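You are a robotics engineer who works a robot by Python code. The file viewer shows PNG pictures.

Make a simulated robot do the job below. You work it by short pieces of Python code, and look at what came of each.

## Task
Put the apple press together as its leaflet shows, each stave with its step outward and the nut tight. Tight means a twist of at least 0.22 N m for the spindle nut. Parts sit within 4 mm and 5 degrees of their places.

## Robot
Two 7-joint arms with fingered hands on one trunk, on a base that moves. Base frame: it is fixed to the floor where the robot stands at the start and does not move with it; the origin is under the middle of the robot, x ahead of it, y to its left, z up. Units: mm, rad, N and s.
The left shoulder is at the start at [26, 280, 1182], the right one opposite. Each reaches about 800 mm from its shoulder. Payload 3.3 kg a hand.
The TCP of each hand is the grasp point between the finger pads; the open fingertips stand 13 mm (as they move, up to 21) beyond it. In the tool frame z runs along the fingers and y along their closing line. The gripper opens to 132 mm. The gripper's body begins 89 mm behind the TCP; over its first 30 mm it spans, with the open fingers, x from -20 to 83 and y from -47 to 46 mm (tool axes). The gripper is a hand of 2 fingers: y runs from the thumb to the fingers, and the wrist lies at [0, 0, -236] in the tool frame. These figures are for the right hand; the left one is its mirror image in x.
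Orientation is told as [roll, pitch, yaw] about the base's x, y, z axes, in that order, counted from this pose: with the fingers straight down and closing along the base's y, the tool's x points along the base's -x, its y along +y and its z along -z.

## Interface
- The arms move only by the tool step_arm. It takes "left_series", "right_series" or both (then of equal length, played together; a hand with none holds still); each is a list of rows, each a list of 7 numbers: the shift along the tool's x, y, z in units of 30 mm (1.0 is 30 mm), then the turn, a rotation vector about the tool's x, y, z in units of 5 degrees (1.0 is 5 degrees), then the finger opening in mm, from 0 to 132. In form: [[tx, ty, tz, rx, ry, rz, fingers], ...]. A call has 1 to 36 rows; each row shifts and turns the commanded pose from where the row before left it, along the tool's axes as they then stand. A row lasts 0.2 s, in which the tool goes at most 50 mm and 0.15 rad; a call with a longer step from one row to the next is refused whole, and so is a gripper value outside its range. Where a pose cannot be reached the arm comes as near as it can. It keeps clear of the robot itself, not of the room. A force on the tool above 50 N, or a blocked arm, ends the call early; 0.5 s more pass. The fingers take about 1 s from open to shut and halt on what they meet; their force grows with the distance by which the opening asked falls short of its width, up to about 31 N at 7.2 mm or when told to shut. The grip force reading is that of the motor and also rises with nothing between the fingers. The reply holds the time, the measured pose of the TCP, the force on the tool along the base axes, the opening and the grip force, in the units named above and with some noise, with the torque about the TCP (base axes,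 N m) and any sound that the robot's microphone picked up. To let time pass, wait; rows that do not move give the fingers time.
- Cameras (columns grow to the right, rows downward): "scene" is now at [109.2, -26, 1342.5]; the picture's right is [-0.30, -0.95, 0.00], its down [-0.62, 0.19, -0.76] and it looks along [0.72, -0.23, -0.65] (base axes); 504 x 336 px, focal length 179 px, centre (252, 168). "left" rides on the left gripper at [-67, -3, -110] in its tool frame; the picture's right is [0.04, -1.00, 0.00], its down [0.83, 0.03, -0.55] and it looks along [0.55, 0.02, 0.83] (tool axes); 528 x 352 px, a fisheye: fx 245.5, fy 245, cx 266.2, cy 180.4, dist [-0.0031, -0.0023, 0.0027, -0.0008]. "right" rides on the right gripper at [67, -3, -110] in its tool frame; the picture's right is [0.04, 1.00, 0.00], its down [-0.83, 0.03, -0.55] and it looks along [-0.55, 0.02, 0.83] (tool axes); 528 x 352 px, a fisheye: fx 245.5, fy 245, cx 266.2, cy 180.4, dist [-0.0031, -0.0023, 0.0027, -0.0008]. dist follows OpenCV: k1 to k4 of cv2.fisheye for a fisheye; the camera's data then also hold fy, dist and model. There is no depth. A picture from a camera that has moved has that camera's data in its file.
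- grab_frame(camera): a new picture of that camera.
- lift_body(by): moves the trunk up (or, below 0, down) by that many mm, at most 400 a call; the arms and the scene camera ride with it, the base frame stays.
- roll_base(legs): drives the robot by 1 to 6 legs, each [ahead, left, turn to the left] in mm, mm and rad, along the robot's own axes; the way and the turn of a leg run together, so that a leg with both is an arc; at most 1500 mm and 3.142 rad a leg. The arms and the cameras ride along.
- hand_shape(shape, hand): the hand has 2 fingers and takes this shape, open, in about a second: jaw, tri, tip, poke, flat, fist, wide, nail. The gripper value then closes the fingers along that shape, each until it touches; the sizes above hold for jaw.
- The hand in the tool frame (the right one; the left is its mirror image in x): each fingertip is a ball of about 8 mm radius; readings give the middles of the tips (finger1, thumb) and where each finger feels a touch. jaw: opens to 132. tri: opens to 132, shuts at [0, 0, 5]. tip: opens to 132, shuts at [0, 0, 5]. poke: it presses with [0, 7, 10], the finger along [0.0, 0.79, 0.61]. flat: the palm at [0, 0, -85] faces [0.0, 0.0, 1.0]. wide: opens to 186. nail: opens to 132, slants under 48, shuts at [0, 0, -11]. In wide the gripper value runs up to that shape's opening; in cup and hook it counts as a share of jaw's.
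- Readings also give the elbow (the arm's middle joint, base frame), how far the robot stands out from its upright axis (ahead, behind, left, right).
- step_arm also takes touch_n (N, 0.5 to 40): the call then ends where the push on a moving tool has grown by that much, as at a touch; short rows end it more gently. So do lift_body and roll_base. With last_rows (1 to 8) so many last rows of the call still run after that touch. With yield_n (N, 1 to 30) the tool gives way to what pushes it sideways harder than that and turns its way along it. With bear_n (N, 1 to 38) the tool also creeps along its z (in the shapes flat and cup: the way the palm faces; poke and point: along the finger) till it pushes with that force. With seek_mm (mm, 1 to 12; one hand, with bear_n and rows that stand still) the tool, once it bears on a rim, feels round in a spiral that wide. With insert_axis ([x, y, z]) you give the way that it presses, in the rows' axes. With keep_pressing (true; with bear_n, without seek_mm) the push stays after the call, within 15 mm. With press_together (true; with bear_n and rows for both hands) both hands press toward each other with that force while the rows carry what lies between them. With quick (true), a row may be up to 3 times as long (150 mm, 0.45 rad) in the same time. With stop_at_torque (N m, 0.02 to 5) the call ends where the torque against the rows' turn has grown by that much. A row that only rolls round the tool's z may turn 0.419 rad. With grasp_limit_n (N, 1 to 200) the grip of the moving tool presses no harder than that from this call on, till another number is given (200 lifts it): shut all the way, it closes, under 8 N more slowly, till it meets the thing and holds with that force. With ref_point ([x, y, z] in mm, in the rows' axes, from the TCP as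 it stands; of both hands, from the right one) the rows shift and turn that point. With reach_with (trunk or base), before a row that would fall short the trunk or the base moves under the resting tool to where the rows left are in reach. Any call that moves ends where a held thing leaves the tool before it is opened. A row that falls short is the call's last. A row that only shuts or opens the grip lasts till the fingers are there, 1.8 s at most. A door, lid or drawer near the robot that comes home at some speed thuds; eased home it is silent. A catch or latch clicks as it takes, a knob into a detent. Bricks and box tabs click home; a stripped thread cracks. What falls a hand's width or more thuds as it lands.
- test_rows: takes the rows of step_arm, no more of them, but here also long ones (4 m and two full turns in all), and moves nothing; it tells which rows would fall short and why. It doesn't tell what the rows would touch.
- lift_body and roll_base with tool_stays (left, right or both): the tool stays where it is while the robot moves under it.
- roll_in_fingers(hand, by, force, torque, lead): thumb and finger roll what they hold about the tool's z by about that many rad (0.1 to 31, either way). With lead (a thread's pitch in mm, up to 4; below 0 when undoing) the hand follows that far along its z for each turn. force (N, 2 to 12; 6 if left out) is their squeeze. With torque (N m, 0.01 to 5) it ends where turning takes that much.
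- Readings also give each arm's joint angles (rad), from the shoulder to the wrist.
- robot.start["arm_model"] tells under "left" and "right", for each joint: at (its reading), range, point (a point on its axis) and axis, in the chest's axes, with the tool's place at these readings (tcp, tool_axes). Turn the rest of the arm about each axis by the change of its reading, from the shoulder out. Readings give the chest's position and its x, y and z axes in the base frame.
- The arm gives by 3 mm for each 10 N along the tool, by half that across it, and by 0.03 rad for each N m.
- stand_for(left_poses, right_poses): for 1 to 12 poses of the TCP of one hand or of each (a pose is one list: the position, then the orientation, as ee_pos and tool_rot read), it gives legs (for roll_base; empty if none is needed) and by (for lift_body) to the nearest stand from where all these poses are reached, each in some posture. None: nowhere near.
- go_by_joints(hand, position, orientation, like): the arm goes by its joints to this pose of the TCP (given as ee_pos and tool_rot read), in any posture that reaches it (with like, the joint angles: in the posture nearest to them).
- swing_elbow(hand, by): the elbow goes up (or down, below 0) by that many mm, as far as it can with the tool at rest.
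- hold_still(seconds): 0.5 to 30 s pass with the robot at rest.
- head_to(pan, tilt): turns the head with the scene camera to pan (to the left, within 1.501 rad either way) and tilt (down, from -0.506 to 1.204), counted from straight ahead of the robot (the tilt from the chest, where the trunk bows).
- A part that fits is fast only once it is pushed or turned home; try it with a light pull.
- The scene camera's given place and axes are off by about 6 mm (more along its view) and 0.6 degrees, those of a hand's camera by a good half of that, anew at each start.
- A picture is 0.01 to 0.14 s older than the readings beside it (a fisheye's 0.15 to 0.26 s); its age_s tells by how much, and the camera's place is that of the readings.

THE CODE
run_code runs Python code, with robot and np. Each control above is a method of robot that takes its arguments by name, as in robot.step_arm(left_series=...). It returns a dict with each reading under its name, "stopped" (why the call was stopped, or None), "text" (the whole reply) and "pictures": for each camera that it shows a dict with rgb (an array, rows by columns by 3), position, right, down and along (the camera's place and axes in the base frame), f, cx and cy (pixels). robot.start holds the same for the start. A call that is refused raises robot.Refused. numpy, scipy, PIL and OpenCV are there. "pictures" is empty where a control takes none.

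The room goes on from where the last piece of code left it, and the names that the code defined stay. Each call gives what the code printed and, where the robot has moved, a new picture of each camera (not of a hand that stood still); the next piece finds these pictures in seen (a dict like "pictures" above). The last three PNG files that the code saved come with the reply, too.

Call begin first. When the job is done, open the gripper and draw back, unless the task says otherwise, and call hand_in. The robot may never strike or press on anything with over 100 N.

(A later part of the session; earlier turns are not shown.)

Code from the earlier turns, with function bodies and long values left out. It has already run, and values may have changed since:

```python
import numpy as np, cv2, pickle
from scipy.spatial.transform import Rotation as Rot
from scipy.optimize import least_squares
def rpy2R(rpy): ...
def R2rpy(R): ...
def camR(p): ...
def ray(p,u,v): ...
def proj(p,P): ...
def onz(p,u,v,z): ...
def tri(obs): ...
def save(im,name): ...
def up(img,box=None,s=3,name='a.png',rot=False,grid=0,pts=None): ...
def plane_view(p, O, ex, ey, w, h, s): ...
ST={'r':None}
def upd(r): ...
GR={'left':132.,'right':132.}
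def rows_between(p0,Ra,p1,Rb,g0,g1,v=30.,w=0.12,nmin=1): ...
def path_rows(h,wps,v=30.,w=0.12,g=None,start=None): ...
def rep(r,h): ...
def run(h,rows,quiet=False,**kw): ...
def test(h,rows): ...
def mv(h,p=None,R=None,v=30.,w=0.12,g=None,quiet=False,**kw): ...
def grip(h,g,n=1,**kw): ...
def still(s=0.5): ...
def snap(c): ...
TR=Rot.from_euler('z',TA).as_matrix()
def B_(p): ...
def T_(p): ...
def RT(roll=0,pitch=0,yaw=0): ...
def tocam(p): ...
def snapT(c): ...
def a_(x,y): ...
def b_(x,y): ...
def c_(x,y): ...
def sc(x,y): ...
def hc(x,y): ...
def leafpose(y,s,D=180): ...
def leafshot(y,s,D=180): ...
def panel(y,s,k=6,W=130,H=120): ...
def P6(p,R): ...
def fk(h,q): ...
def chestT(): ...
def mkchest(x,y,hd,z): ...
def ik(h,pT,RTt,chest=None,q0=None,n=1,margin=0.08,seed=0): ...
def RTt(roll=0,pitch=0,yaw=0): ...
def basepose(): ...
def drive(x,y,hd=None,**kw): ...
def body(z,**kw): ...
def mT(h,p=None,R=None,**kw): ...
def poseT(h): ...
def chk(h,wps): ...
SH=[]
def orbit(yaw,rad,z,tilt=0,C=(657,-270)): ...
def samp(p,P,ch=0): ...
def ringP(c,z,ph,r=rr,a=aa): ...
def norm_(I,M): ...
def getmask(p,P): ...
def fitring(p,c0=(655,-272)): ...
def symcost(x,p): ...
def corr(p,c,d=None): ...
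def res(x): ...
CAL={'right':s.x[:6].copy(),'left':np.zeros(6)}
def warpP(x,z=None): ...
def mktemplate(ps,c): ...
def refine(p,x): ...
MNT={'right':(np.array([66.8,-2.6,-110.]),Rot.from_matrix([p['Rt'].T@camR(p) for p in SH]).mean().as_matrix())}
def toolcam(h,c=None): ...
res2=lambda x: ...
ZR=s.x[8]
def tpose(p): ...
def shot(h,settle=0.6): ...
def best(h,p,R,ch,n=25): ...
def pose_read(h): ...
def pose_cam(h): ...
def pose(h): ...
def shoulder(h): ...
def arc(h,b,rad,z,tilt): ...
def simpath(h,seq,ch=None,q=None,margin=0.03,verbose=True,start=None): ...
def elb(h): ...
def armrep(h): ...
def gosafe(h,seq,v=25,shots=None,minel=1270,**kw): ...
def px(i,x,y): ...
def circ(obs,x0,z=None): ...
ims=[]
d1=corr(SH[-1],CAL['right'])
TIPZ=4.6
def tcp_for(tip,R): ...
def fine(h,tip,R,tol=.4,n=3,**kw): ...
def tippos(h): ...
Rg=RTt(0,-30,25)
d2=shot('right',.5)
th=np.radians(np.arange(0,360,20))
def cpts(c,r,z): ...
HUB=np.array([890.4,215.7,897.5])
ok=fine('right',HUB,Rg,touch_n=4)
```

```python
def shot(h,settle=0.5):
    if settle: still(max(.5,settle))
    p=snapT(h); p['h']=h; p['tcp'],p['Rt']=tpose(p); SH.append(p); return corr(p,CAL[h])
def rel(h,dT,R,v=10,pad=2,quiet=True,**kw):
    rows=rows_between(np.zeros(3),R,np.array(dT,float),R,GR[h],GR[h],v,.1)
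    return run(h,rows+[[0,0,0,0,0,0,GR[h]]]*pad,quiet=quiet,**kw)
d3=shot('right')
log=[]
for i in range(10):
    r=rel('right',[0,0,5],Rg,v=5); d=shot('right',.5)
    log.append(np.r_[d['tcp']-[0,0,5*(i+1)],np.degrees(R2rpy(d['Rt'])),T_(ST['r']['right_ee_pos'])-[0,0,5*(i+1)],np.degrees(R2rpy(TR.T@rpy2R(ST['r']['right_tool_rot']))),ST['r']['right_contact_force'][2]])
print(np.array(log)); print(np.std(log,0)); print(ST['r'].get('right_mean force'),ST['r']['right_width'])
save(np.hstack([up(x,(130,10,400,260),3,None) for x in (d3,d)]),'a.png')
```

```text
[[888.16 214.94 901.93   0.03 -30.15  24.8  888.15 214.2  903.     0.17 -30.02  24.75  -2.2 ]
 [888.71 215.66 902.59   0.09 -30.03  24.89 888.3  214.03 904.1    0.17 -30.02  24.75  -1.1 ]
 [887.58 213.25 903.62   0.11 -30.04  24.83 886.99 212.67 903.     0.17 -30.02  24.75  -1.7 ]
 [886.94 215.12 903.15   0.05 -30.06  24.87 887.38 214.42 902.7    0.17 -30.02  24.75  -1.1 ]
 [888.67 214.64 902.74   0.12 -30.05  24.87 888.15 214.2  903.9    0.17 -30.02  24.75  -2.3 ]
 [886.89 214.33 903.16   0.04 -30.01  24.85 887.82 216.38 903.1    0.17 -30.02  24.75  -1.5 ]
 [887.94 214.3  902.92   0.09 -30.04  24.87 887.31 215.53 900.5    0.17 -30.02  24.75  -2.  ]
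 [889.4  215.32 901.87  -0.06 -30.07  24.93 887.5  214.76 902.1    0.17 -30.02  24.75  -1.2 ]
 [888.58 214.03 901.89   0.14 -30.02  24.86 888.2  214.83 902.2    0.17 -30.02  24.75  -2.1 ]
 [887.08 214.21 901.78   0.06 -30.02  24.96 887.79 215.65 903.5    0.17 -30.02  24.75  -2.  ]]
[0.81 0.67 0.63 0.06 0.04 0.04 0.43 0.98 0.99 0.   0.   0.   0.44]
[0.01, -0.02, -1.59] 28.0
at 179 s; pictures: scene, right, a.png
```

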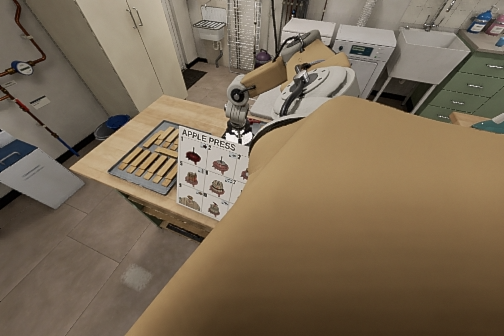

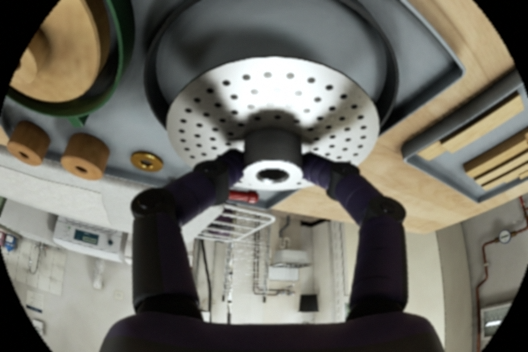

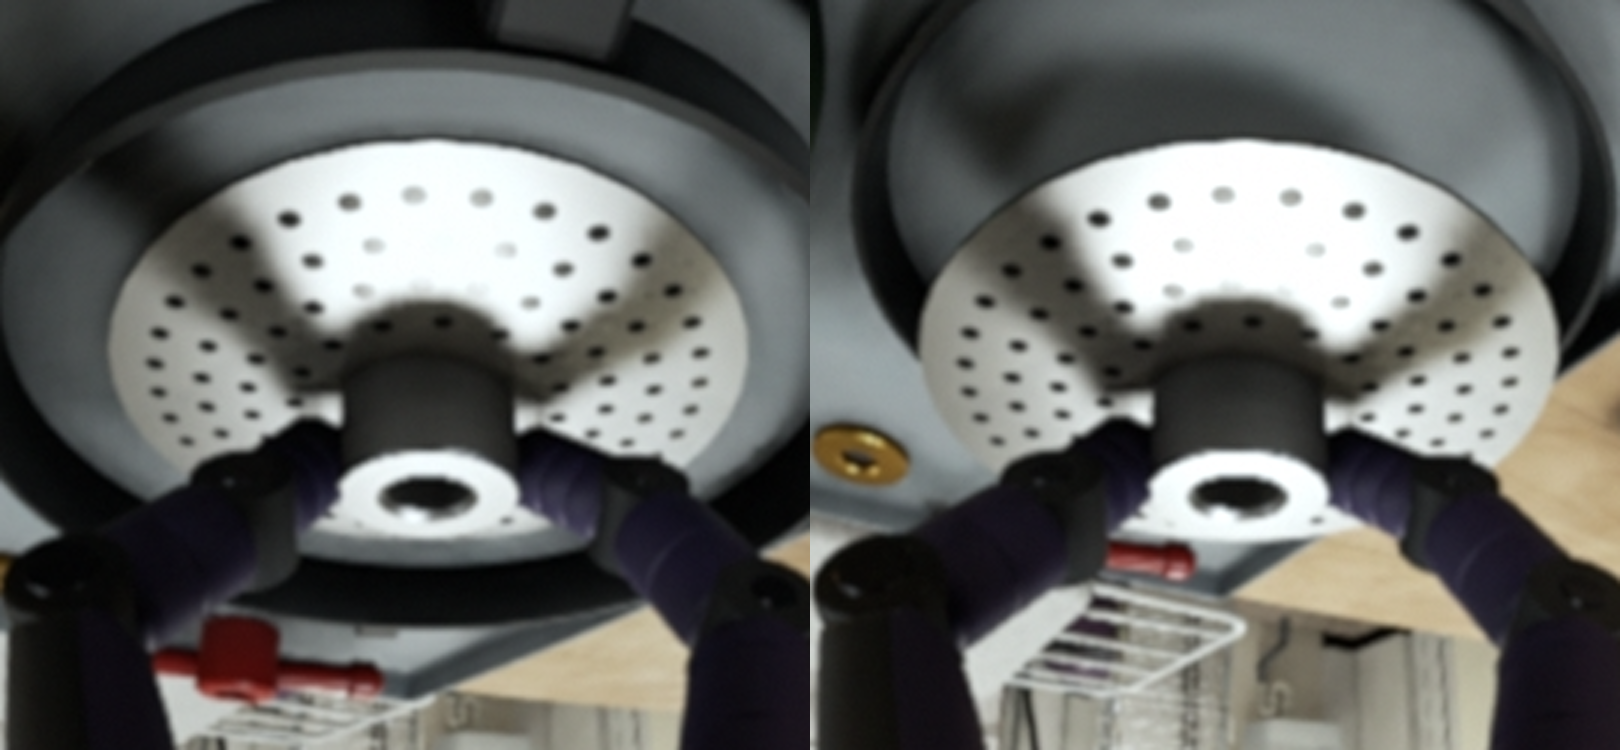

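```python
lib4=r'''
EST={}
def est_reset(h):
    p,R=pose_read(h); EST[h]=[p,R,.64]
def est_fuse(h,p,R=None,var=.64,wR=1.):
    e=EST[h]
    if np.linalg.norm(p-e[0])>3.2+2*np.sqrt(e[2]): e[2]=25.
    k=e[2]/(e[2]+var); e[0]=e[0]+k*(p-e[0]); e[2]*=(1-k)
    if R is not None:
        rv=Rot.from_matrix(e[1].T@R).as_rotvec()
        if np.linalg.norm(rv)>.012: wR=1.
        e[1]=e[1]@Rot.from_rotvec(rv*wR).as_matrix()
def pose(h): return EST[h][0].copy(),EST[h][1].copy()
FRESH={'left':True,'right':True}
def after(h,rows,r,free=True):
    e=EST[h]; d=0
    if r['stopped'] or not free: est_reset(h); FRESH[h]=True; return
    for w in rows:
        e[0]=e[0]+e[1]@(np.array(w[:3])*30); e[1]=e[1]@Rot.from_rotvec(np.array(w[3:6])*np.radians(5)).as_matrix()
        d+=30*np.linalg.norm(w[:3])+15*np.linalg.norm(w[3:6])
    if d>0:
        e[2]+=.12**2+(.005*d)**2
        est_fuse(h,*pose_read(h),wR=.15); FRESH[h]=True
def run(h,rows,quiet=False,**kw):
    r=None
    for i in range(0,len(rows),36):
        part=rows[i:i+36]
        r=upd(robot.step_arm(**{h+'_series':part},**kw)); GR[h]=part[-1][6]
        after(h,part,r,free=not any(k in kw for k in('bear_n','yield_n','ref_point','seek_mm','reach_with')))
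        if r['stopped']: break
    if not quiet or r['stopped']: rep(r,h)
    return r
def shot(h,settle=0.5):
    if settle: still(max(.5,settle))
    p=snapT(h); p['h']=h; t,Rt=tpose(p)
    if FRESH[h]: est_fuse(h,B_(t),TR@Rt,wR=.8); FRESH[h]=False
    p['rawpos']=p['position'].copy(); p['tcp']=T_(EST[h][0]); p['Rt']=Rt; p['position']=p['tcp']+Rt@MNT[h][0]
    SH.append(p); return corr(p,CAL[h])
def tippos(h):
    p,R=poseT(h); return p+TIPZ*R[:,2],R
def tipgo(h,tip,R=None,v=15,pad=2,w=.1,quiet=True,**kw):
    p,Rc=poseT(h); R=Rc if R is None else R
    rows=rows_between(p,Rc,tcp_for(tip,R),R,GR[h],GR[h],v,w)
    return run(h,rows+[[0,0,0,0,0,0,GR[h]]]*pad,quiet=quiet,**kw)
def resetall():
    for h in('left','right'): est_reset(h); FRESH[h]=True
def drive(x,y,hd=None,**kw):
    bx,by,h0=basepose(); hd=h0 if hd is None else hd
    Rz=Rot.from_euler('z',h0,degrees=True).as_matrix(); d=Rz.T@[x-bx,y-by,0]
    legs=[]
    if np.hypot(d[0],d[1])>3: legs.append([float(d[0]),float(d[1]),0.])
    if abs(hd-h0)>0.7: legs.append([0.,0.,float(np.radians(hd-h0))])
    if not legs: return
    r=upd(robot.roll_base(legs=legs,**kw)); resetall(); print('base',np.round(basepose(),1),'STOP',r['stopped']); return r
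def body(z,**kw):
    r=upd(robot.lift_body(by=float(z-ST['r']['chest position'][2]),**kw)); resetall(); print('chest',chestT()[0],'STOP',r['stopped']); return r
def force(h,s=.5):
    r=still(s); return TR.T@np.array(r.get(h+'_mean force',r[h+'_contact_force']))
'''
open('lib4.py','w').write(lib4); exec(lib4); resetall()
# part pose in hand
def fitcirc3(p,uv,R,x0):
    pass
gosafe('right',[(tcp_for([890,215,1020],Rg),Rg)])
drive(222,-540,90); armrep('right'); print(tippos('right')[0])
d5=shot('right')
```

```text
right t 180.3 pos [ 887.28  213.16 1022.1 ] rpy [ -0.3 -29.8  25.2] F [ 0.8  0.9 -0.4] M [ 0.04 -0.02  0.02] w 28.0 gf 22.0 STOP: None
   q [ 1.07  1.52 -1.39  1.72 -1.12 -0.58  1.28] elbow [ 795.  -40. 1366.] chest z 1378.4
base [ 222.7 -543.    90.1] STOP None
   q [ 1.07  1.52 -1.4   1.72 -1.12 -0.58  1.28] elbow [ 791. -484. 1363.] chest z 1379.5
[ 885.9  -229.88 1019.01]
at 184 s; pictures: scene, right, left
```

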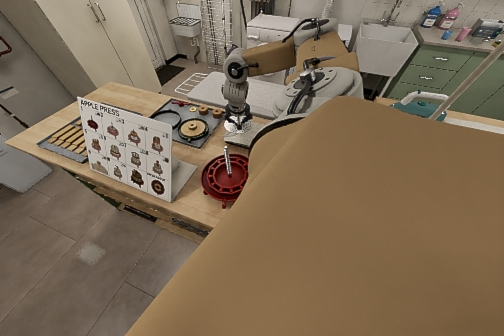

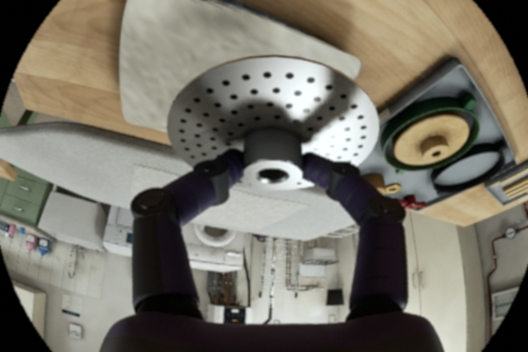

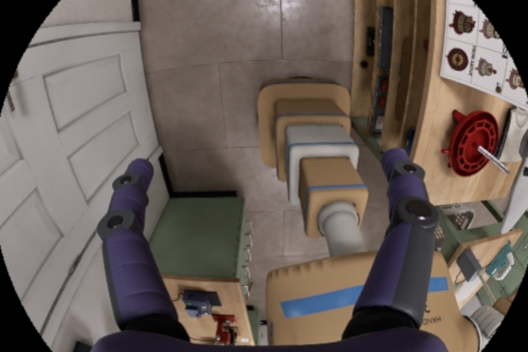

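```python
SP=np.array([660.4,-283.8])
p,_=tippos('right')
gosafe('right',[(tcp_for([p[0]-30,p[1],1135],Rg),Rg)])
drive(222-200,-600,90); armrep('right'); print(tippos('right')[0])
d5=shot('right')
def presspts(z=ZR):
    a=np.radians(-.4+30*np.arange(12)); P=[np.stack([SP[0]+r*np.cos(a),SP[1]+r*np.sin(a),np.full(12,z)],1) for r in (59,90.5)]
    return np.vstack(P+[np.array([[SP[0],SP[1],zz] for zz in range(930,1098,15)])])
up(d5,(130,0,400,260),4,'a.png',grid=20,pts=proj(d5,presspts()))
```

```text
NOT REACHABLE [ 854. -230. 1139.] right hand would fall short: row 1 (row 1: joint 5 at its end (1 is at the shoulder); short by 48.0 mm and 0.0 rad; another posture of the arm reaches the last pose; with reach_with the robot looks for a place from which the rows are in reach)
base [  22.7 -596.9   90.2] STOP stopped in leg 1: the held thing left the tool; the commanded pose is now the measured one
   q [ 1.07  1.52 -1.39  1.72 -1.12 -0.58  1.28] elbow [ 594. -537. 1364.] chest z 1379.3
[ 687.83 -285.79 1019.61]
at 187 s; pictures: scene, right, left, a.png
```

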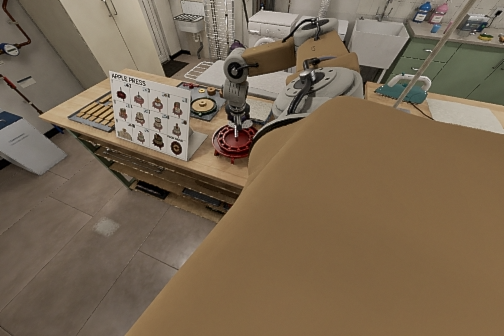

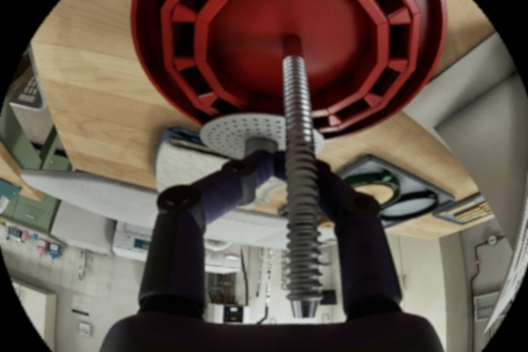

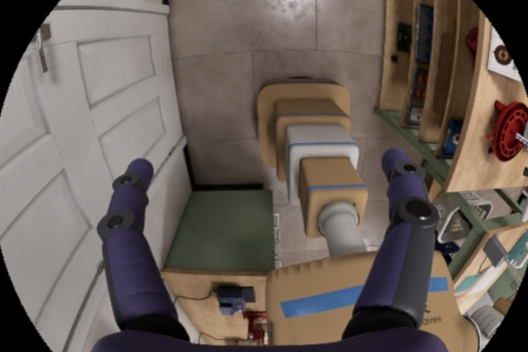

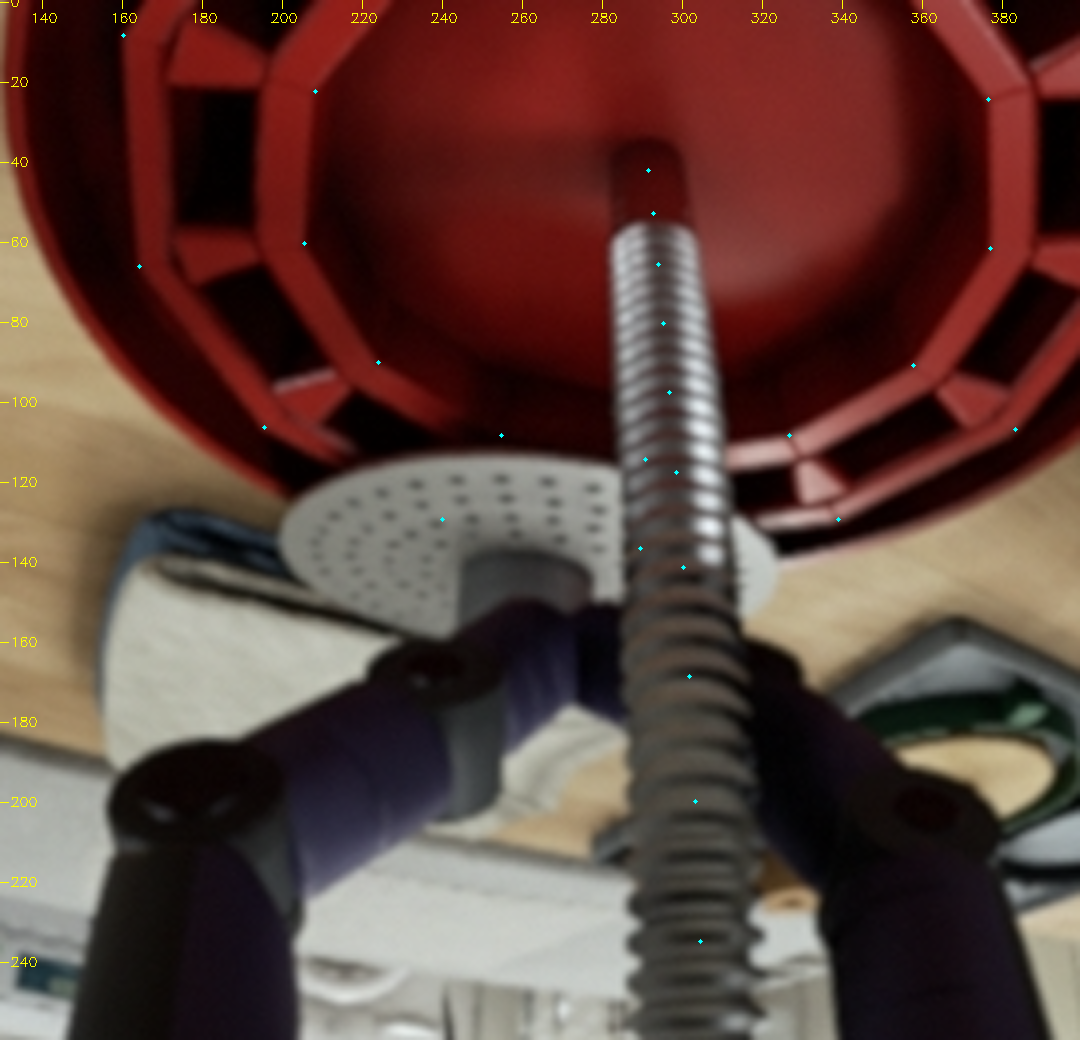

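```python
class Halt(Exception): pass
def gosafe(h,seq,v=25,shots=None,minel=1270,**kw):
    for p,R in seq:
        t=chk(h,[(p,R)])
        if 'every row' not in t: raise Halt('NOT REACHABLE %s %s'%(np.round(p),t))
        r=mT(h,p,R,v=v,**kw); armrep(h)
        if r['stopped'] or elb(h)[2]<minel: raise Halt('stopped or elbow low')
        if np.linalg.norm(T_(r[h+'_ee_pos'])-p)>12: raise Halt('did not arrive')
        if shots is not None: shots.append(shot(h,0.7))
    return True
print(force('right'),ST['r']['right_width'])
sc1=snapT('scene')
r=body(1470,touch_n=6); armrep('right'); print(tippos('right')[0])
up(sc1,(180,90,300,190),8,'a.png')
```

```text
[ 0.12  0.16 -0.12] 0.1
chest [  27.56 -595.77 1471.  ] STOP None
   q [ 0.64  1.5  -0.93  1.71 -1.15 -0.6   1.26] elbow [ 595. -538. 1444.] chest z 1471.0
[ 687.05 -285.57 1109.01]
at 194 s; pictures: scene, right, left, a.png
```

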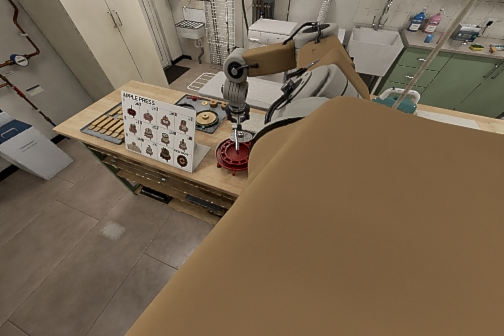

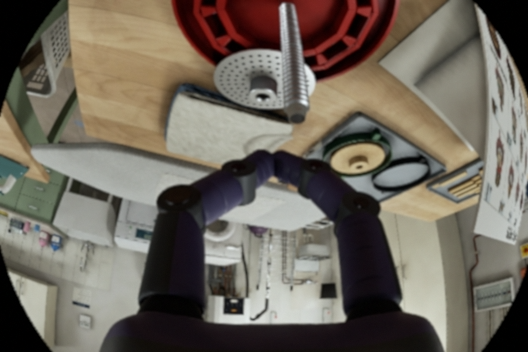

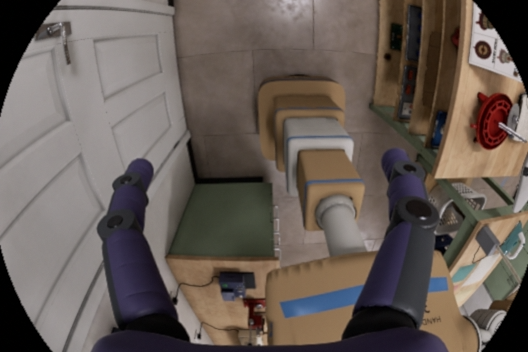

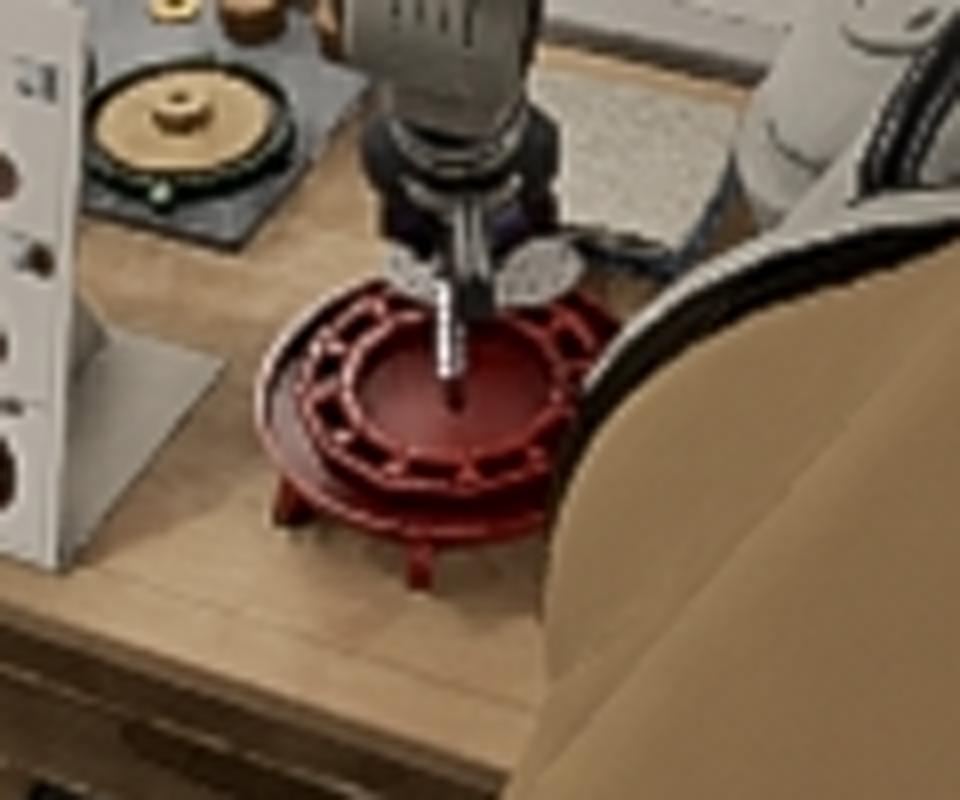

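```python
e0=shot('right')
grip('right',56,grasp_limit_n=22)
ES=[]
gosafe('right',[([740,-250,1115],RTt(0,-15,25)),([760,-240,1050],RTt(0,0,25))],shots=ES)
up(ES[0],(130,0,400,220),4,'a.png',grid=20,pts=proj(ES[0],presspts()))
up(ES[1],(100,0,430,260),4,'b.png',grid=20)
up(e0,(180,20,360,140),6,'c.png',grid=20)
```

```text
right t 195.6 pos [ 685.18 -286.55 1113.2 ] rpy [ -0.5 -29.9  25.1] F [-0.3 -0.6 -0.5] M [-0.01 -0.02  0.  ] w 55.8 gf 0.1 STOP: None
right t 197.2 pos [ 740.36 -248.56 1115.6 ] rpy [ -0.4 -14.9  25.2] F [-0.7  0.2  0. ] M [ 0.02 -0.04  0.02] w 56.5 gf 0.2 STOP: None
   q [ 1.04  1.2  -0.87  0.74 -1.33 -0.42  0.54] elbow [ 568. -459. 1421.] chest z 1469.3
Traceback (most recent call last):
  File "code45", line 5, in <module>
    gosafe('right',[([740,-250,1115],RTt(0,-15,25)),([760,-240,1050],RTt(0,0,25))],shots=ES)
    ~~~~~~^^^^^^^^^^^^^^^^^^^^^^^^^^^^^^^^^^^^^^^^^^^^^^^^^^^^^^^^^^^^^^^^^^^^^^^^^^^^^^^^^^
  File "code44", line 6, in gosafe
    if 'every row' not in t: raise Halt('NOT REACHABLE %s %s'%(np.round(p),t))
                             ^^^^^^^^^^^^^^^^^^^^^^^^^^^^^^^^^^^^^^^^^^^^^^^^^
Halt: NOT REACHABLE [ 760 -240 1050] right hand would fall short: row 1 (row 1: the arm is stretched; short by 21.0 mm and 0.087 rad; the last pose is in reach with the trunk moved by -150.0 mm; with reach_with the robot looks for a place from which the rows are in reach)
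at 198 s; pictures: scene, right
```

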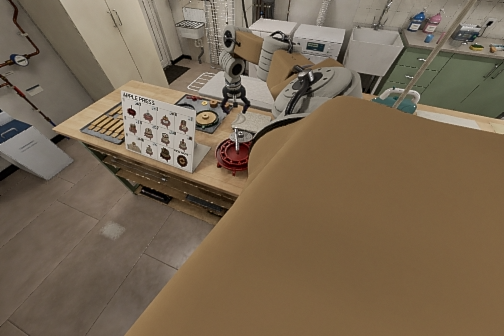

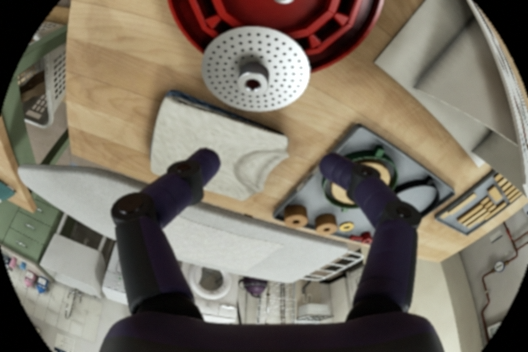

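```python
up(ES[0],(180,0,340,130),7,'a.png',grid=10,pts=proj(ES[0],presspts()))
up(e0,(190,20,350,130),7,'b.png',grid=10)
```

```text
at 198 s; pictures: a.png, b.png
```

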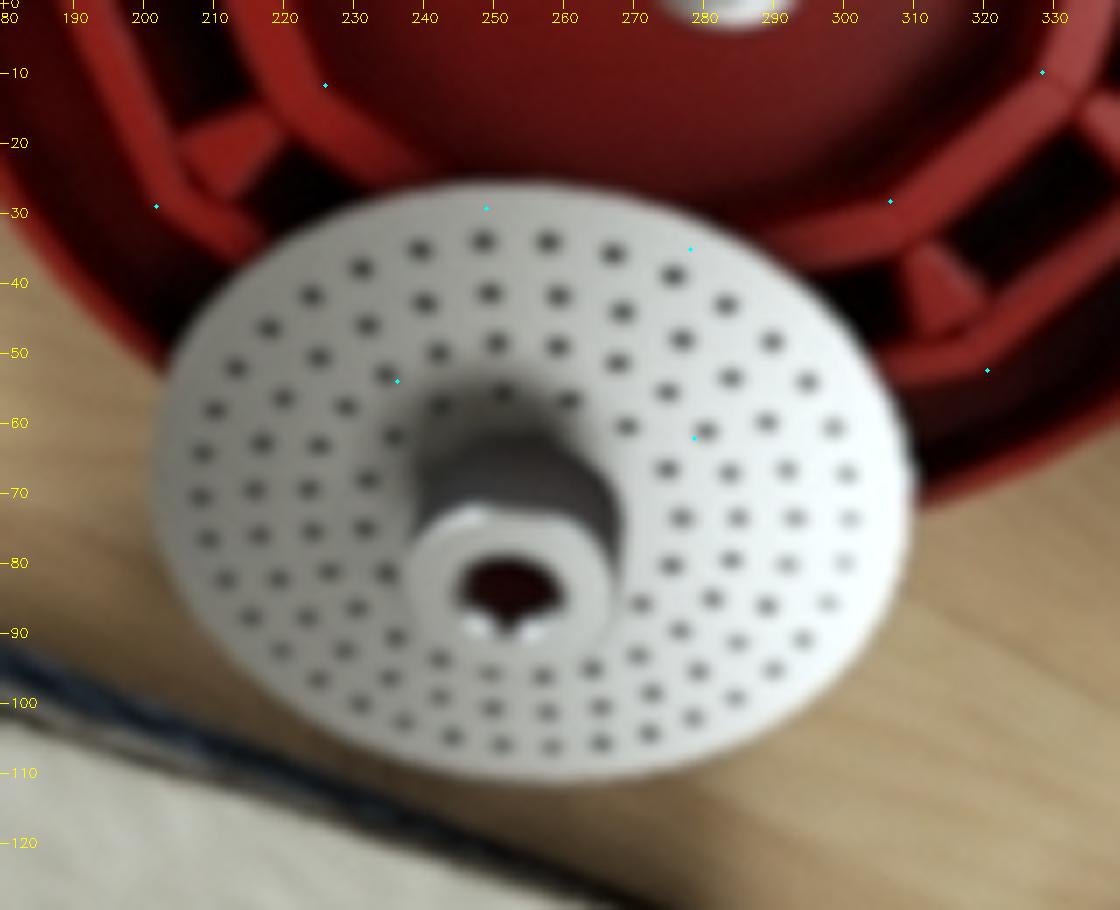

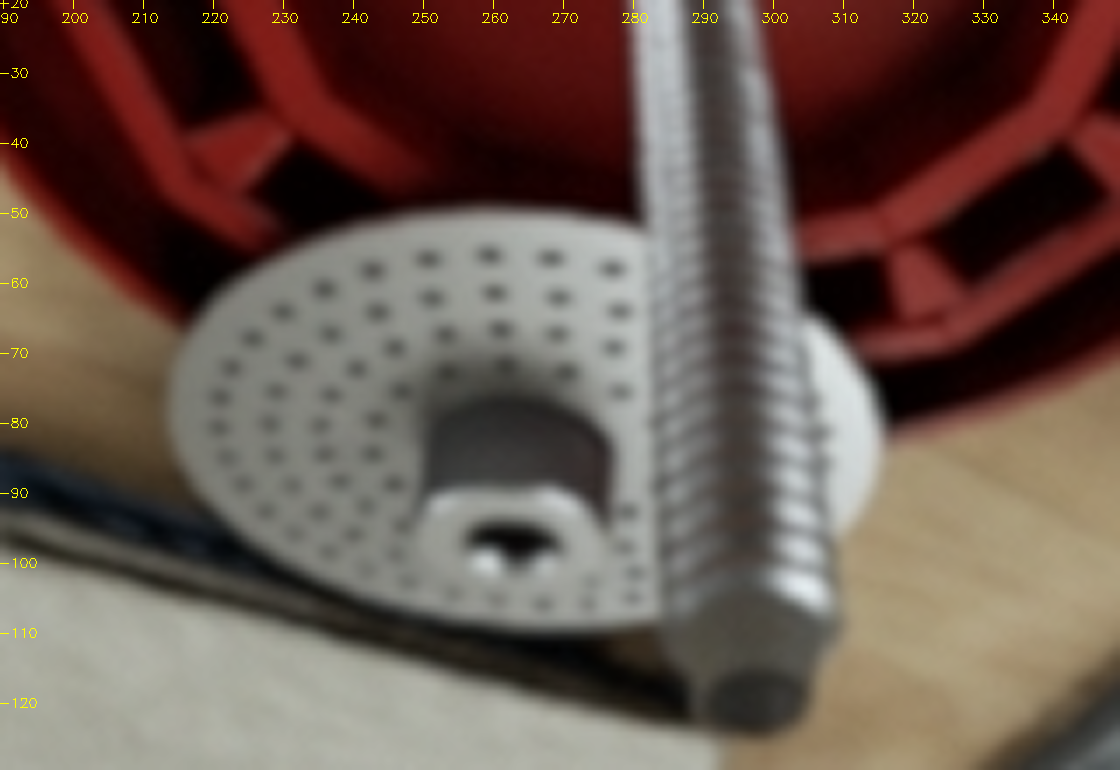

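```python
def fitdisc(obs,x0):
    # obs: (pic,u,v,radius,height); radius 0 -> centre point
    def f(x):
        n=np.array([x[3],x[4],1.]);n/=np.linalg.norm(n); out=[]
        for p,u,v,r,hh in obs:
            c=x[:3]+n*hh; d=ray(p,u,v); P=p['position']+d*((c-p['position'])@n)/(d@n)
            if r>0: out.append(np.linalg.norm(P-c)-r)
            else: out+=list((P-c)[:2])
        return out
    s=least_squares(f,x0,x_scale=[1,1,1,.01,.01]); return s.x,np.round(np.abs(s.fun).max(),1)
A_=lambda x,y:(ES[0],180+x/7-.5,y/7-.5); Bb=lambda x,y:(e0,190+x/7-.5,20+y/7-.5)
obs=[(*A_(*q),62,0) for q in[(520,180),(152,480),(916,500),(555,783),(250,262),(800,272),(240,678),(830,688)]]+[(*Bb(*q),62,0) for q in[(500,207),(168,405),(885,440),(560,632),(300,245),(300,572)]]
obs+=[(*A_(511,597),0,19.5),(*Bb(514,548),0,19.5)]
x,e=fitdisc(obs,[760,-260,952,0,0]); print(x[:3],np.degrees(x[3:]),e)
nrm=np.array([x[3],x[4],1.]);nrm/=np.linalg.norm(nrm); HUB=x[:3]+nrm*12.5; print(HUB)
def handpts(tip,R,g=56):
    pts=[[x_,y_,z_] for x_ in(-22,22) for y_ in(-47,0,47) for z_ in(-85,-110,-138)]+[[x_,y_,z_] for x_ in(50,85) for y_ in(-22,0,22) for z_ in(-89,-110,-135)]+[[x_,s*(g/2+y_),z_] for x_ in(-12,12) for s in(-1,1) for y_,z_ in((8,5),(30,-20),(45,-40),(35,-70))]
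    return tcp_for(tip,R)+np.array(pts,float)@R.T
for yaw in(25,45,60,75):
    R=RTt(0,-30,yaw); P=handpts(HUB,R); m=P[:,2]<1105
    print(yaw,np.linalg.norm(P[m,:2]-SP,axis=1).min().round(1),[ (b,round(ik('right',tcp_for(HUB,R),R,mkchest(*b,90,1400),q0=[.9,1.4,-1.4,1.5,-.8,-.5,1.2])[0][0],1)) for b in((120,-600),(200,-640))])
```

```text
[ 764.21 -256.07  948.56] [13.02  3.43] 1.5
[ 766.98 -255.34  960.73]
25 5.3 [((120, -600), 0.0), ((200, -640), 0.0)]
45 9.7 [((120, -600), 0.0), ((200, -640), 0.0)]
60 31.1 [((120, -600), 0.0), ((200, -640), 0.1)]
75 31.8 [((120, -600), 0.0), ((200, -640), 0.1)]
at 198 s; pictures: none, as the robot has not moved
```

```python
ax=np.cross([0,0,1],nrm); Rp=Rot.from_rotvec(ax/np.linalg.norm(ax)*np.arccos(nrm[2])).as_matrix()
YW=70
Rg=RTt(0,-30,YW); Rpick=Rp@Rg
P=handpts(HUB,Rpick); print(np.linalg.norm(P[P[:,2]<1105,:2]-SP,axis=1).min())
path=[(tcp_for(HUB+nrm*100,Rpick),Rpick),(tcp_for(HUB,Rpick),Rpick),(tcp_for(HUB+[5,0,50],Rg),Rg),(tcp_for([765,-255,1130],Rg),Rg),(tcp_for([*SP,1130],Rg),Rg),(tcp_for([*SP,962],Rg),Rg)]
for bx,by in((100,-640),(100,-720),(170,-700),(200,-760)):
  for zc in(1350,1420):
    o=simpath('right',path,mkchest(bx,by,90,zc),q=np.array([1.2,1.0,-1.3,1.3,-1.,-.4,.6]),margin=.12,verbose=False)
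    print(bx,by,zc,[round(a[0],1) for a in o],[int(a[2][3][2]) for a in o])
```

```text
43.941940739533834
100 -640 1350 [0.2, 0.0, 0.3, 0.1, 0.1, 0.0] [1339, 1305, 1338, 1357, 1367, 1335]
100 -640 1420 [0.1, 0.1, 0.2, 0.1, 0.1, 0.0] [1383, 1335, 1377, 1421, 1435, 1367]
100 -720 1350 [0.2, 0.1, 0.0, 0.1, 0.3, 0.0] [1334, 1286, 1318, 1360, 1363, 1319]
100 -720 1420 [0.3, 10.5, 13.5, 27.0, 0.1, 0.0] [1351, 1304, 1341, 1417, 1380, 1311]
170 -700 1350 [0.0, 0.0, 0.1, 0.2, 0.1, 0.0] [1334, 1297, 1318, 1353, 1392, 1343]
170 -700 1420 [0.0, 0.1, 0.2, 0.0, 0.0, 0.0] [1378, 1331, 1359, 1400, 1396, 1333]
200 -760 1350 [0.1, 0.0, 0.3, 0.0, 0.2, 0.0] [1336, 1286, 1303, 1354, 1392, 1323]
200 -760 1420 [0.1, 0.3, 0.2, 0.0, 0.0, 0.0] [1373, 1320, 1340, 1388, 1387, 1316]
at 198 s; pictures: none, as the robot has not moved
```

```python
def must(r):
    if r is not None and r['stopped']: raise Halt(r['stopped'])
    return r
gosafe('right',[([750,-255,1135],RTt(0,-25,45))])
must(drive(130,-660,90,tool_stays='right')); must(body(1380,tool_stays='right')); armrep('right'); print(tippos('right')[0])
ES=[]
gosafe('right',[(tcp_for(HUB+nrm*130,Rpick),Rpick),(tcp_for(HUB+nrm*40,Rpick),Rpick)],shots=ES)
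def discpts(c,n,specs):
    ax=np.cross([0,0,1],n); Rq=Rot.from_rotvec(ax).as_matrix() if np.linalg.norm(ax)<1e-6 else Rot.from_rotvec(ax/np.linalg.norm(ax)*np.arccos(n[2])).as_matrix()
    return np.vstack([cpts([0,0],r,z)@Rq.T+c for r,z in specs])
up(ES[1],(130,10,400,260),4,'a.png',grid=20,pts=proj(ES[1],discpts(x[:3],nrm,[(62,0),(16,19.5),(0,19.5)])))
```

```text
right t 199.1 pos [ 748.01 -255.32 1134.3 ] rpy [ -0.1 -25.   44.9] F [-0.1 -0.4  0. ] M [0.03 0.01 0.02] w 56.5 gf 0.1 STOP: None
   q [ 0.7   1.51 -0.87  1.28 -1.02 -0.23  0.5 ] elbow [ 594. -540. 1452.] chest z 1470.1
base [ 130.4 -663.9   90.2] STOP None
chest [ 136.02 -657.59 1380.5 ] STOP None
   q [ 1.68  1.33 -1.52  1.53 -1.47 -0.34  0.95] elbow [ 689. -547. 1393.] chest z 1380.5
[ 750.47 -254.2  1132.52]
right t 205.7 pos [ 796.87 -248.36 1090.1 ] rpy [ 11.6 -22.1  64.9] F [0.5 0.1 0.3] M [-0.01 -0.02  0.  ] w 56.3 gf 0.0 STOP: None
   q [ 1.55  1.37 -1.57  1.   -1.14  0.18  0.07] elbow [ 693. -554. 1379.] chest z 1380.2
right t 208.3 pos [ 776.26 -255.84 1004.6 ] rpy [ 11.9 -21.6  64.7] F [ 0.2 -0.1 -0.1] M [-0.01 -0.03  0.  ] w 56.3 gf 0.1 STOP: None
   q [ 1.24  1.36 -1.6   1.11 -0.81  0.21  0.23] elbow [ 692. -557. 1349.] chest z 1379.6
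at 209 s; pictures: scene, right, left, a.png
```

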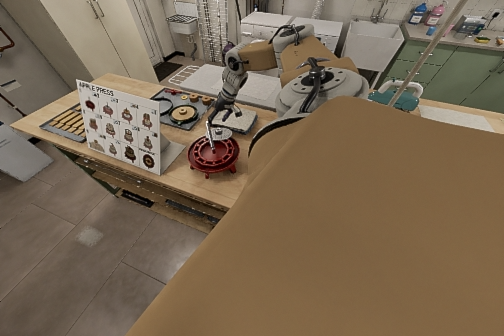

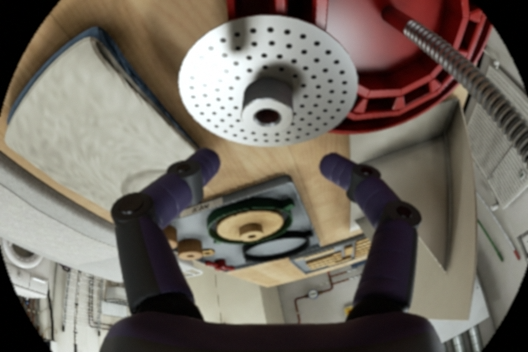

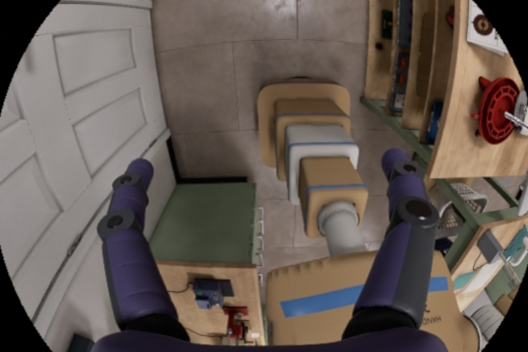

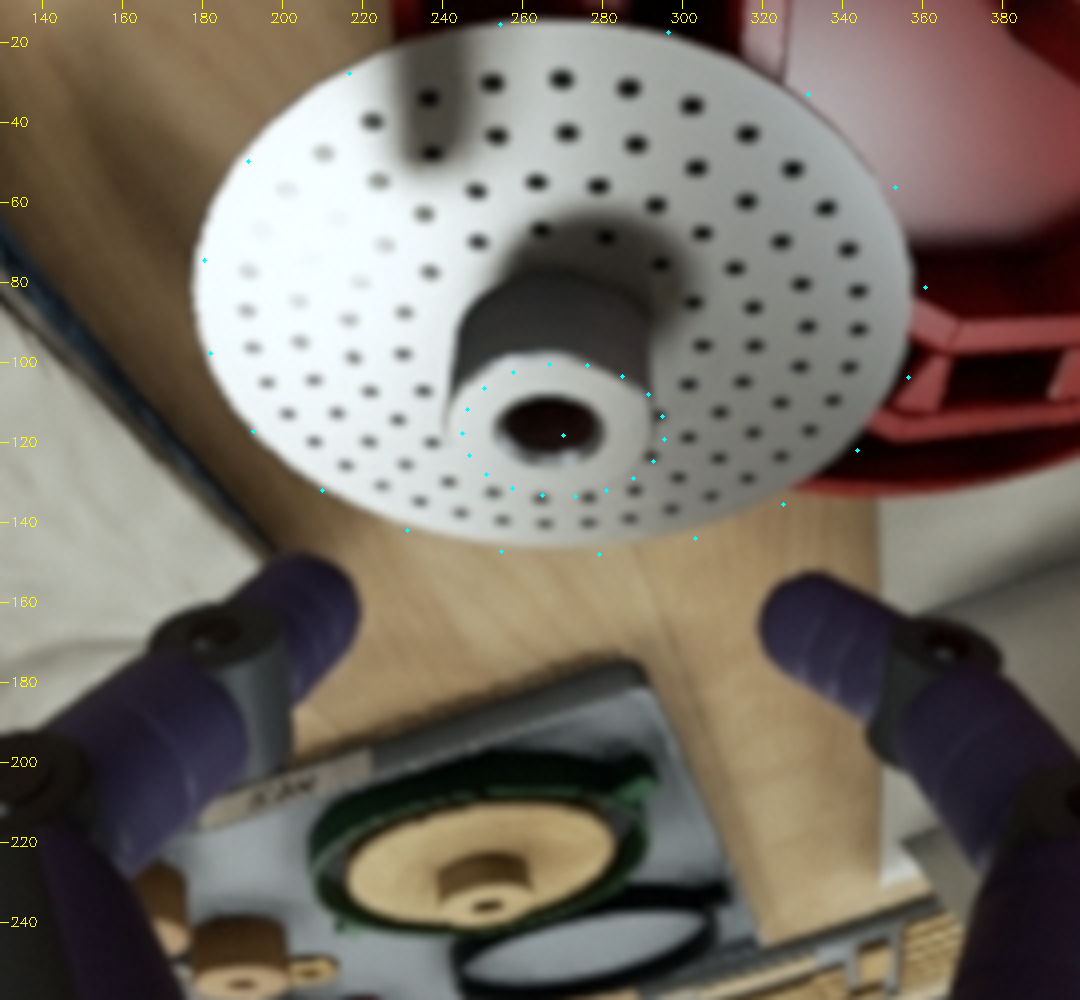

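```python
A_=lambda x,y:(ES[1],130+x/4-.5,10+y/4-.5)
obs=[(*A_(*q),62,0) for q in[(560,17),(192,285),(914,275),(550,548),(300,103),(790,88),(290,467),(830,468),(400,524),(700,527)]]+[(*A_(550,430),0,19.5),(*A_(550,351),16,19.5),(*A_(446,425),16,19.5)]
x2,e=fitdisc(obs,x); print(x2[:3],np.degrees(x2[3:]),e)
up(ES[0],(180,0,480,160),5,'a.png',grid=20,pts=proj(ES[0],np.vstack([presspts(),discpts(x2[:3],nrm,[(62,0),(16,19.5),(0,19.5)])])))
```

```text
[ 765.64 -256.87  946.89] [13.67  3.51] 1.3
at 209 s; pictures: a.png
```

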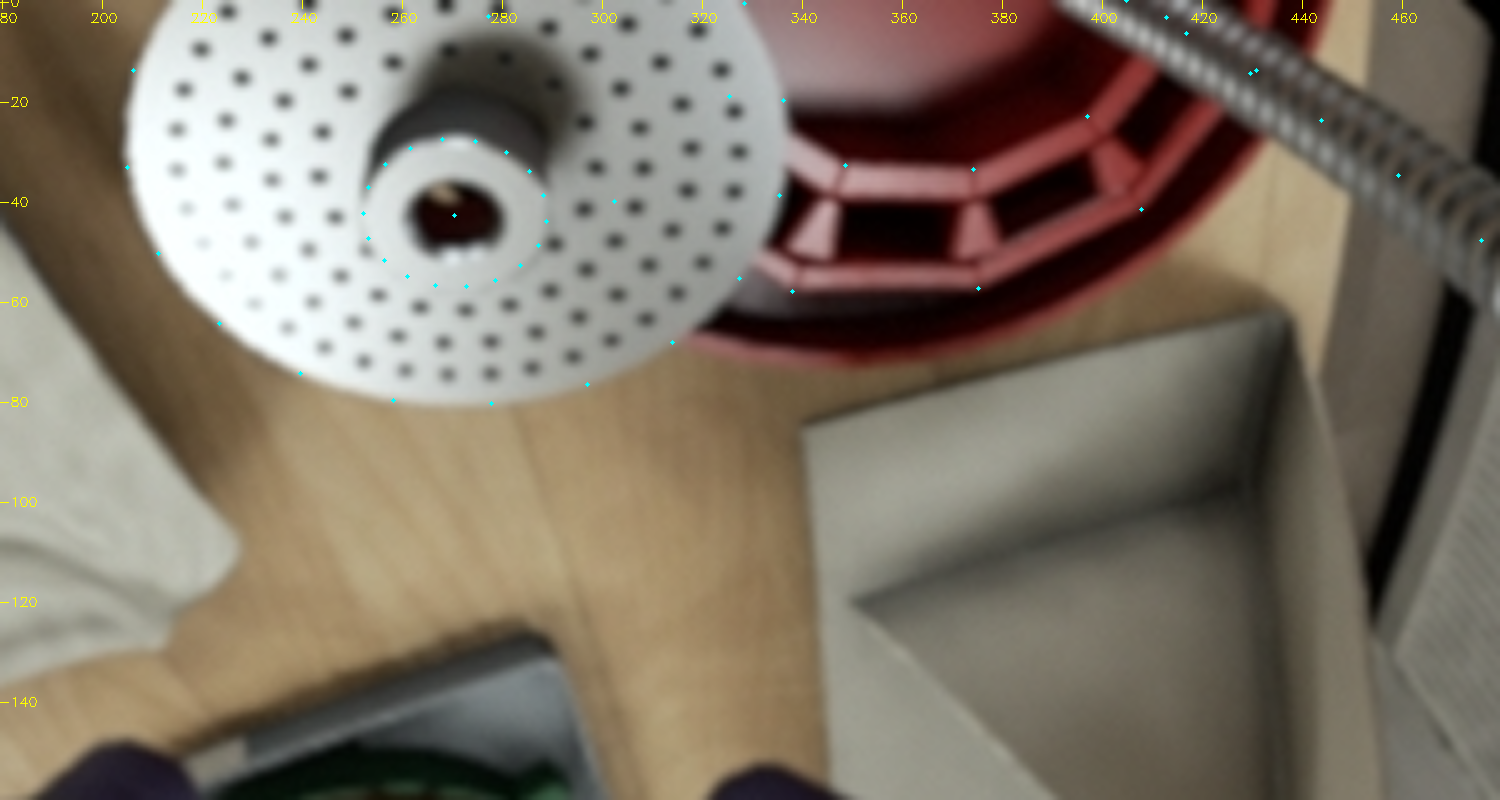

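```python
nrm=np.array([x2[3],x2[4],1.]);nrm/=np.linalg.norm(nrm); HUB=x2[:3]+nrm*13
ax=np.cross([0,0,1],nrm); Rp=Rot.from_rotvec(ax/np.linalg.norm(ax)*np.arccos(nrm[2])).as_matrix(); Rpick=Rp@Rg
must(tipgo('right',HUB+nrm*20,Rpick,v=8)); shot('right')
must(tipgo('right',HUB,Rpick,v=5,touch_n=3)); g1=shot('right')
must(grip('right',0,grasp_limit_n=25)); g2=shot('right')
if not 24<ST['r']['right_width']<34: raise Halt('bad width')
must(tipgo('right',HUB+nrm*25,Rpick,v=5))
must(tipgo('right',HUB+[15,0,60],Rg,v=10)); g3=shot('right'); print(force('right'))
save(np.hstack([up(x_,(150,30,390,240),2,None) for x_ in (g1,g2,g3)]),'a.png')
up(g3,(130,10,400,260),4,'b.png',grid=20)
```

```text
right t 214.5 pos [ 768.33 -257.49  962.8 ] rpy [ 12.3 -21.8  64.6] F [-0.3 -0.2  0.4] M [ 0.04 -0.04  0.02] w 28.7 gf 24.9 STOP: None
[ 0.06 -0.37 -1.4 ]
at 219 s; pictures: scene, right, a.png, b.png
```

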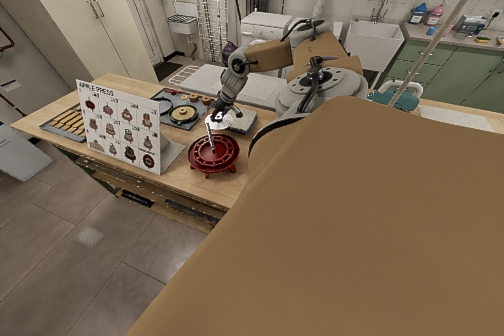

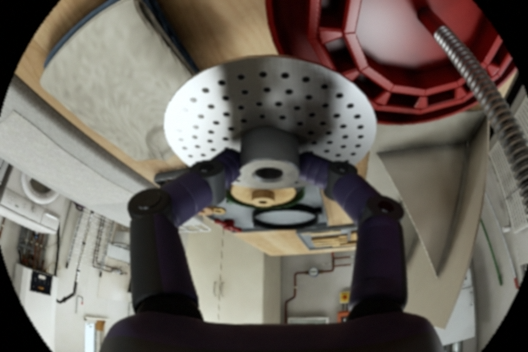

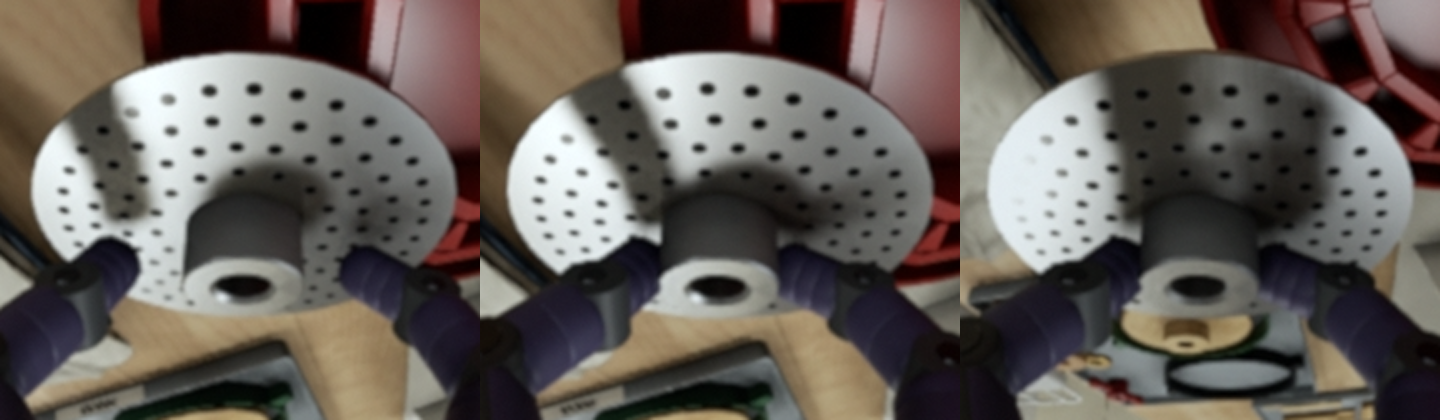

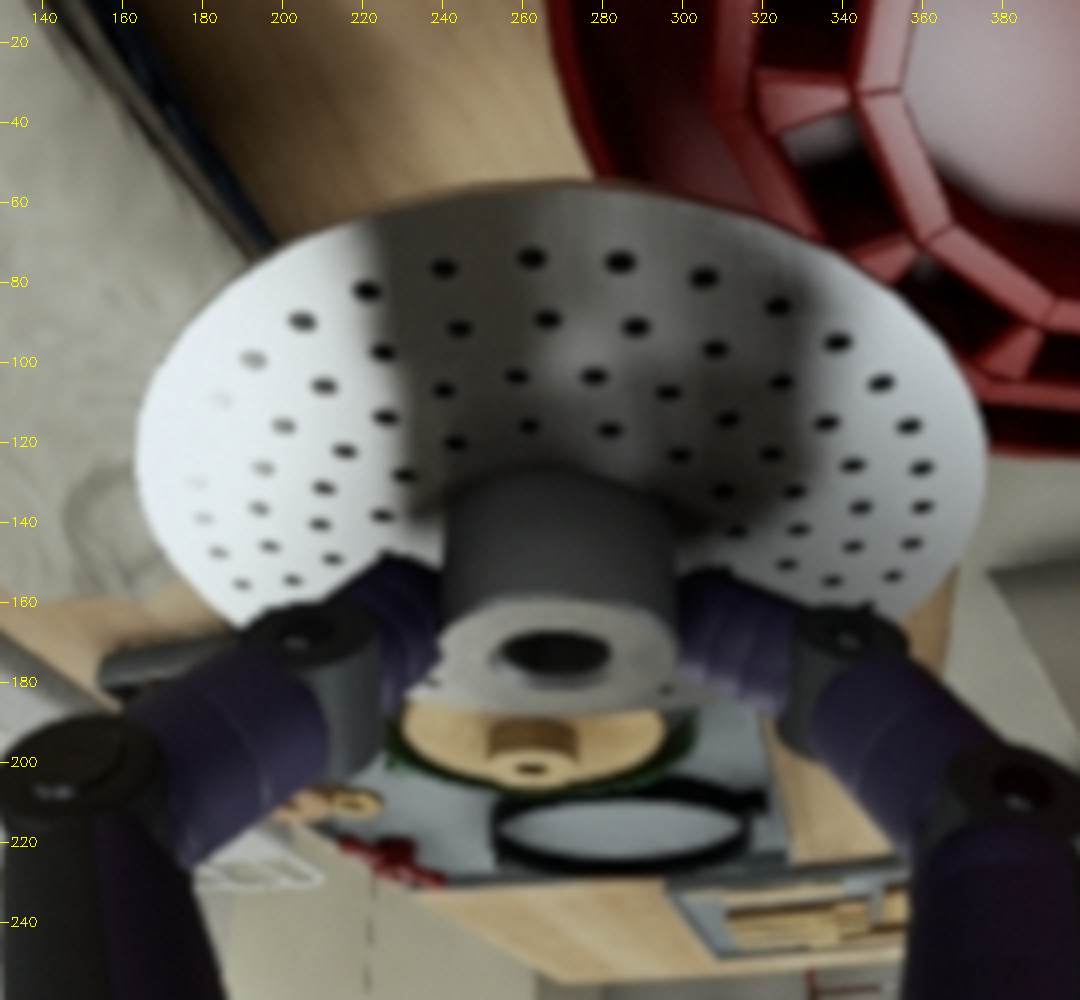

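```python
A_=lambda x,y:(g3,130+x/4-.5,10+y/4-.5)
tp,_=tippos('right')
obs=[(*A_(*q),62,0) for q in[(570,183),(135,462),(988,450),(250,277),(870,273),(200,598),(920,598),(400,208),(740,213)]]+[(*A_(554,653),0,19.5),(*A_(555,598),16,19.5)]
x3,e=fitdisc(obs,np.r_[tp-[0,0,13],0,0]); print(x3[:3]-tp,np.degrees(x3[3:]),e)
off=x3[:3]-tp
gosafe('right',[(tcp_for([780,-255,1132],Rg),Rg)])
gosafe('right',[(tcp_for([SP[0]-off[0],SP[1]-off[1],1132],Rg),Rg)])
shot('right'); must(tipgo('right',[SP[0]-off[0],SP[1]-off[1],1120],Rg,v=6,touch_n=3))
g4=shot('right'); print(tippos('right')[0])
up(g4,(130,0,400,260),4,'a.png',grid=20,pts=proj(g4,presspts()))
```

```text
[  0.58  -0.09 -13.28] [-0.12  1.16] 1.2
right t 220.5 pos [ 777.81 -257.1  1135.8 ] rpy [ -0.1 -29.6  70.2] F [ 0.5  0.1 -1.4] M [-0.01  0.01  0.03] w 28.4 gf 24.4 STOP: None
   q [ 1.44  1.53 -1.31  1.51 -1.2  -0.17  0.28] elbow [ 704. -602. 1380.] chest z 1379.6
right t 222.0 pos [ 660.32 -285.61 1135.3 ] rpy [ -0.3 -29.9  70.1] F [ 0.6 -0.3 -1.9] M [ 0.   -0.01  0.02] w 28.3 gf 25.0 STOP: None
   q [ 1.41  1.54 -1.27  2.09 -1.36 -0.34  0.84] elbow [ 701. -608. 1382.] chest z 1379.6
[ 659.35 -283.98 1120.19]
at 224 s; pictures: scene, right, a.png
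```

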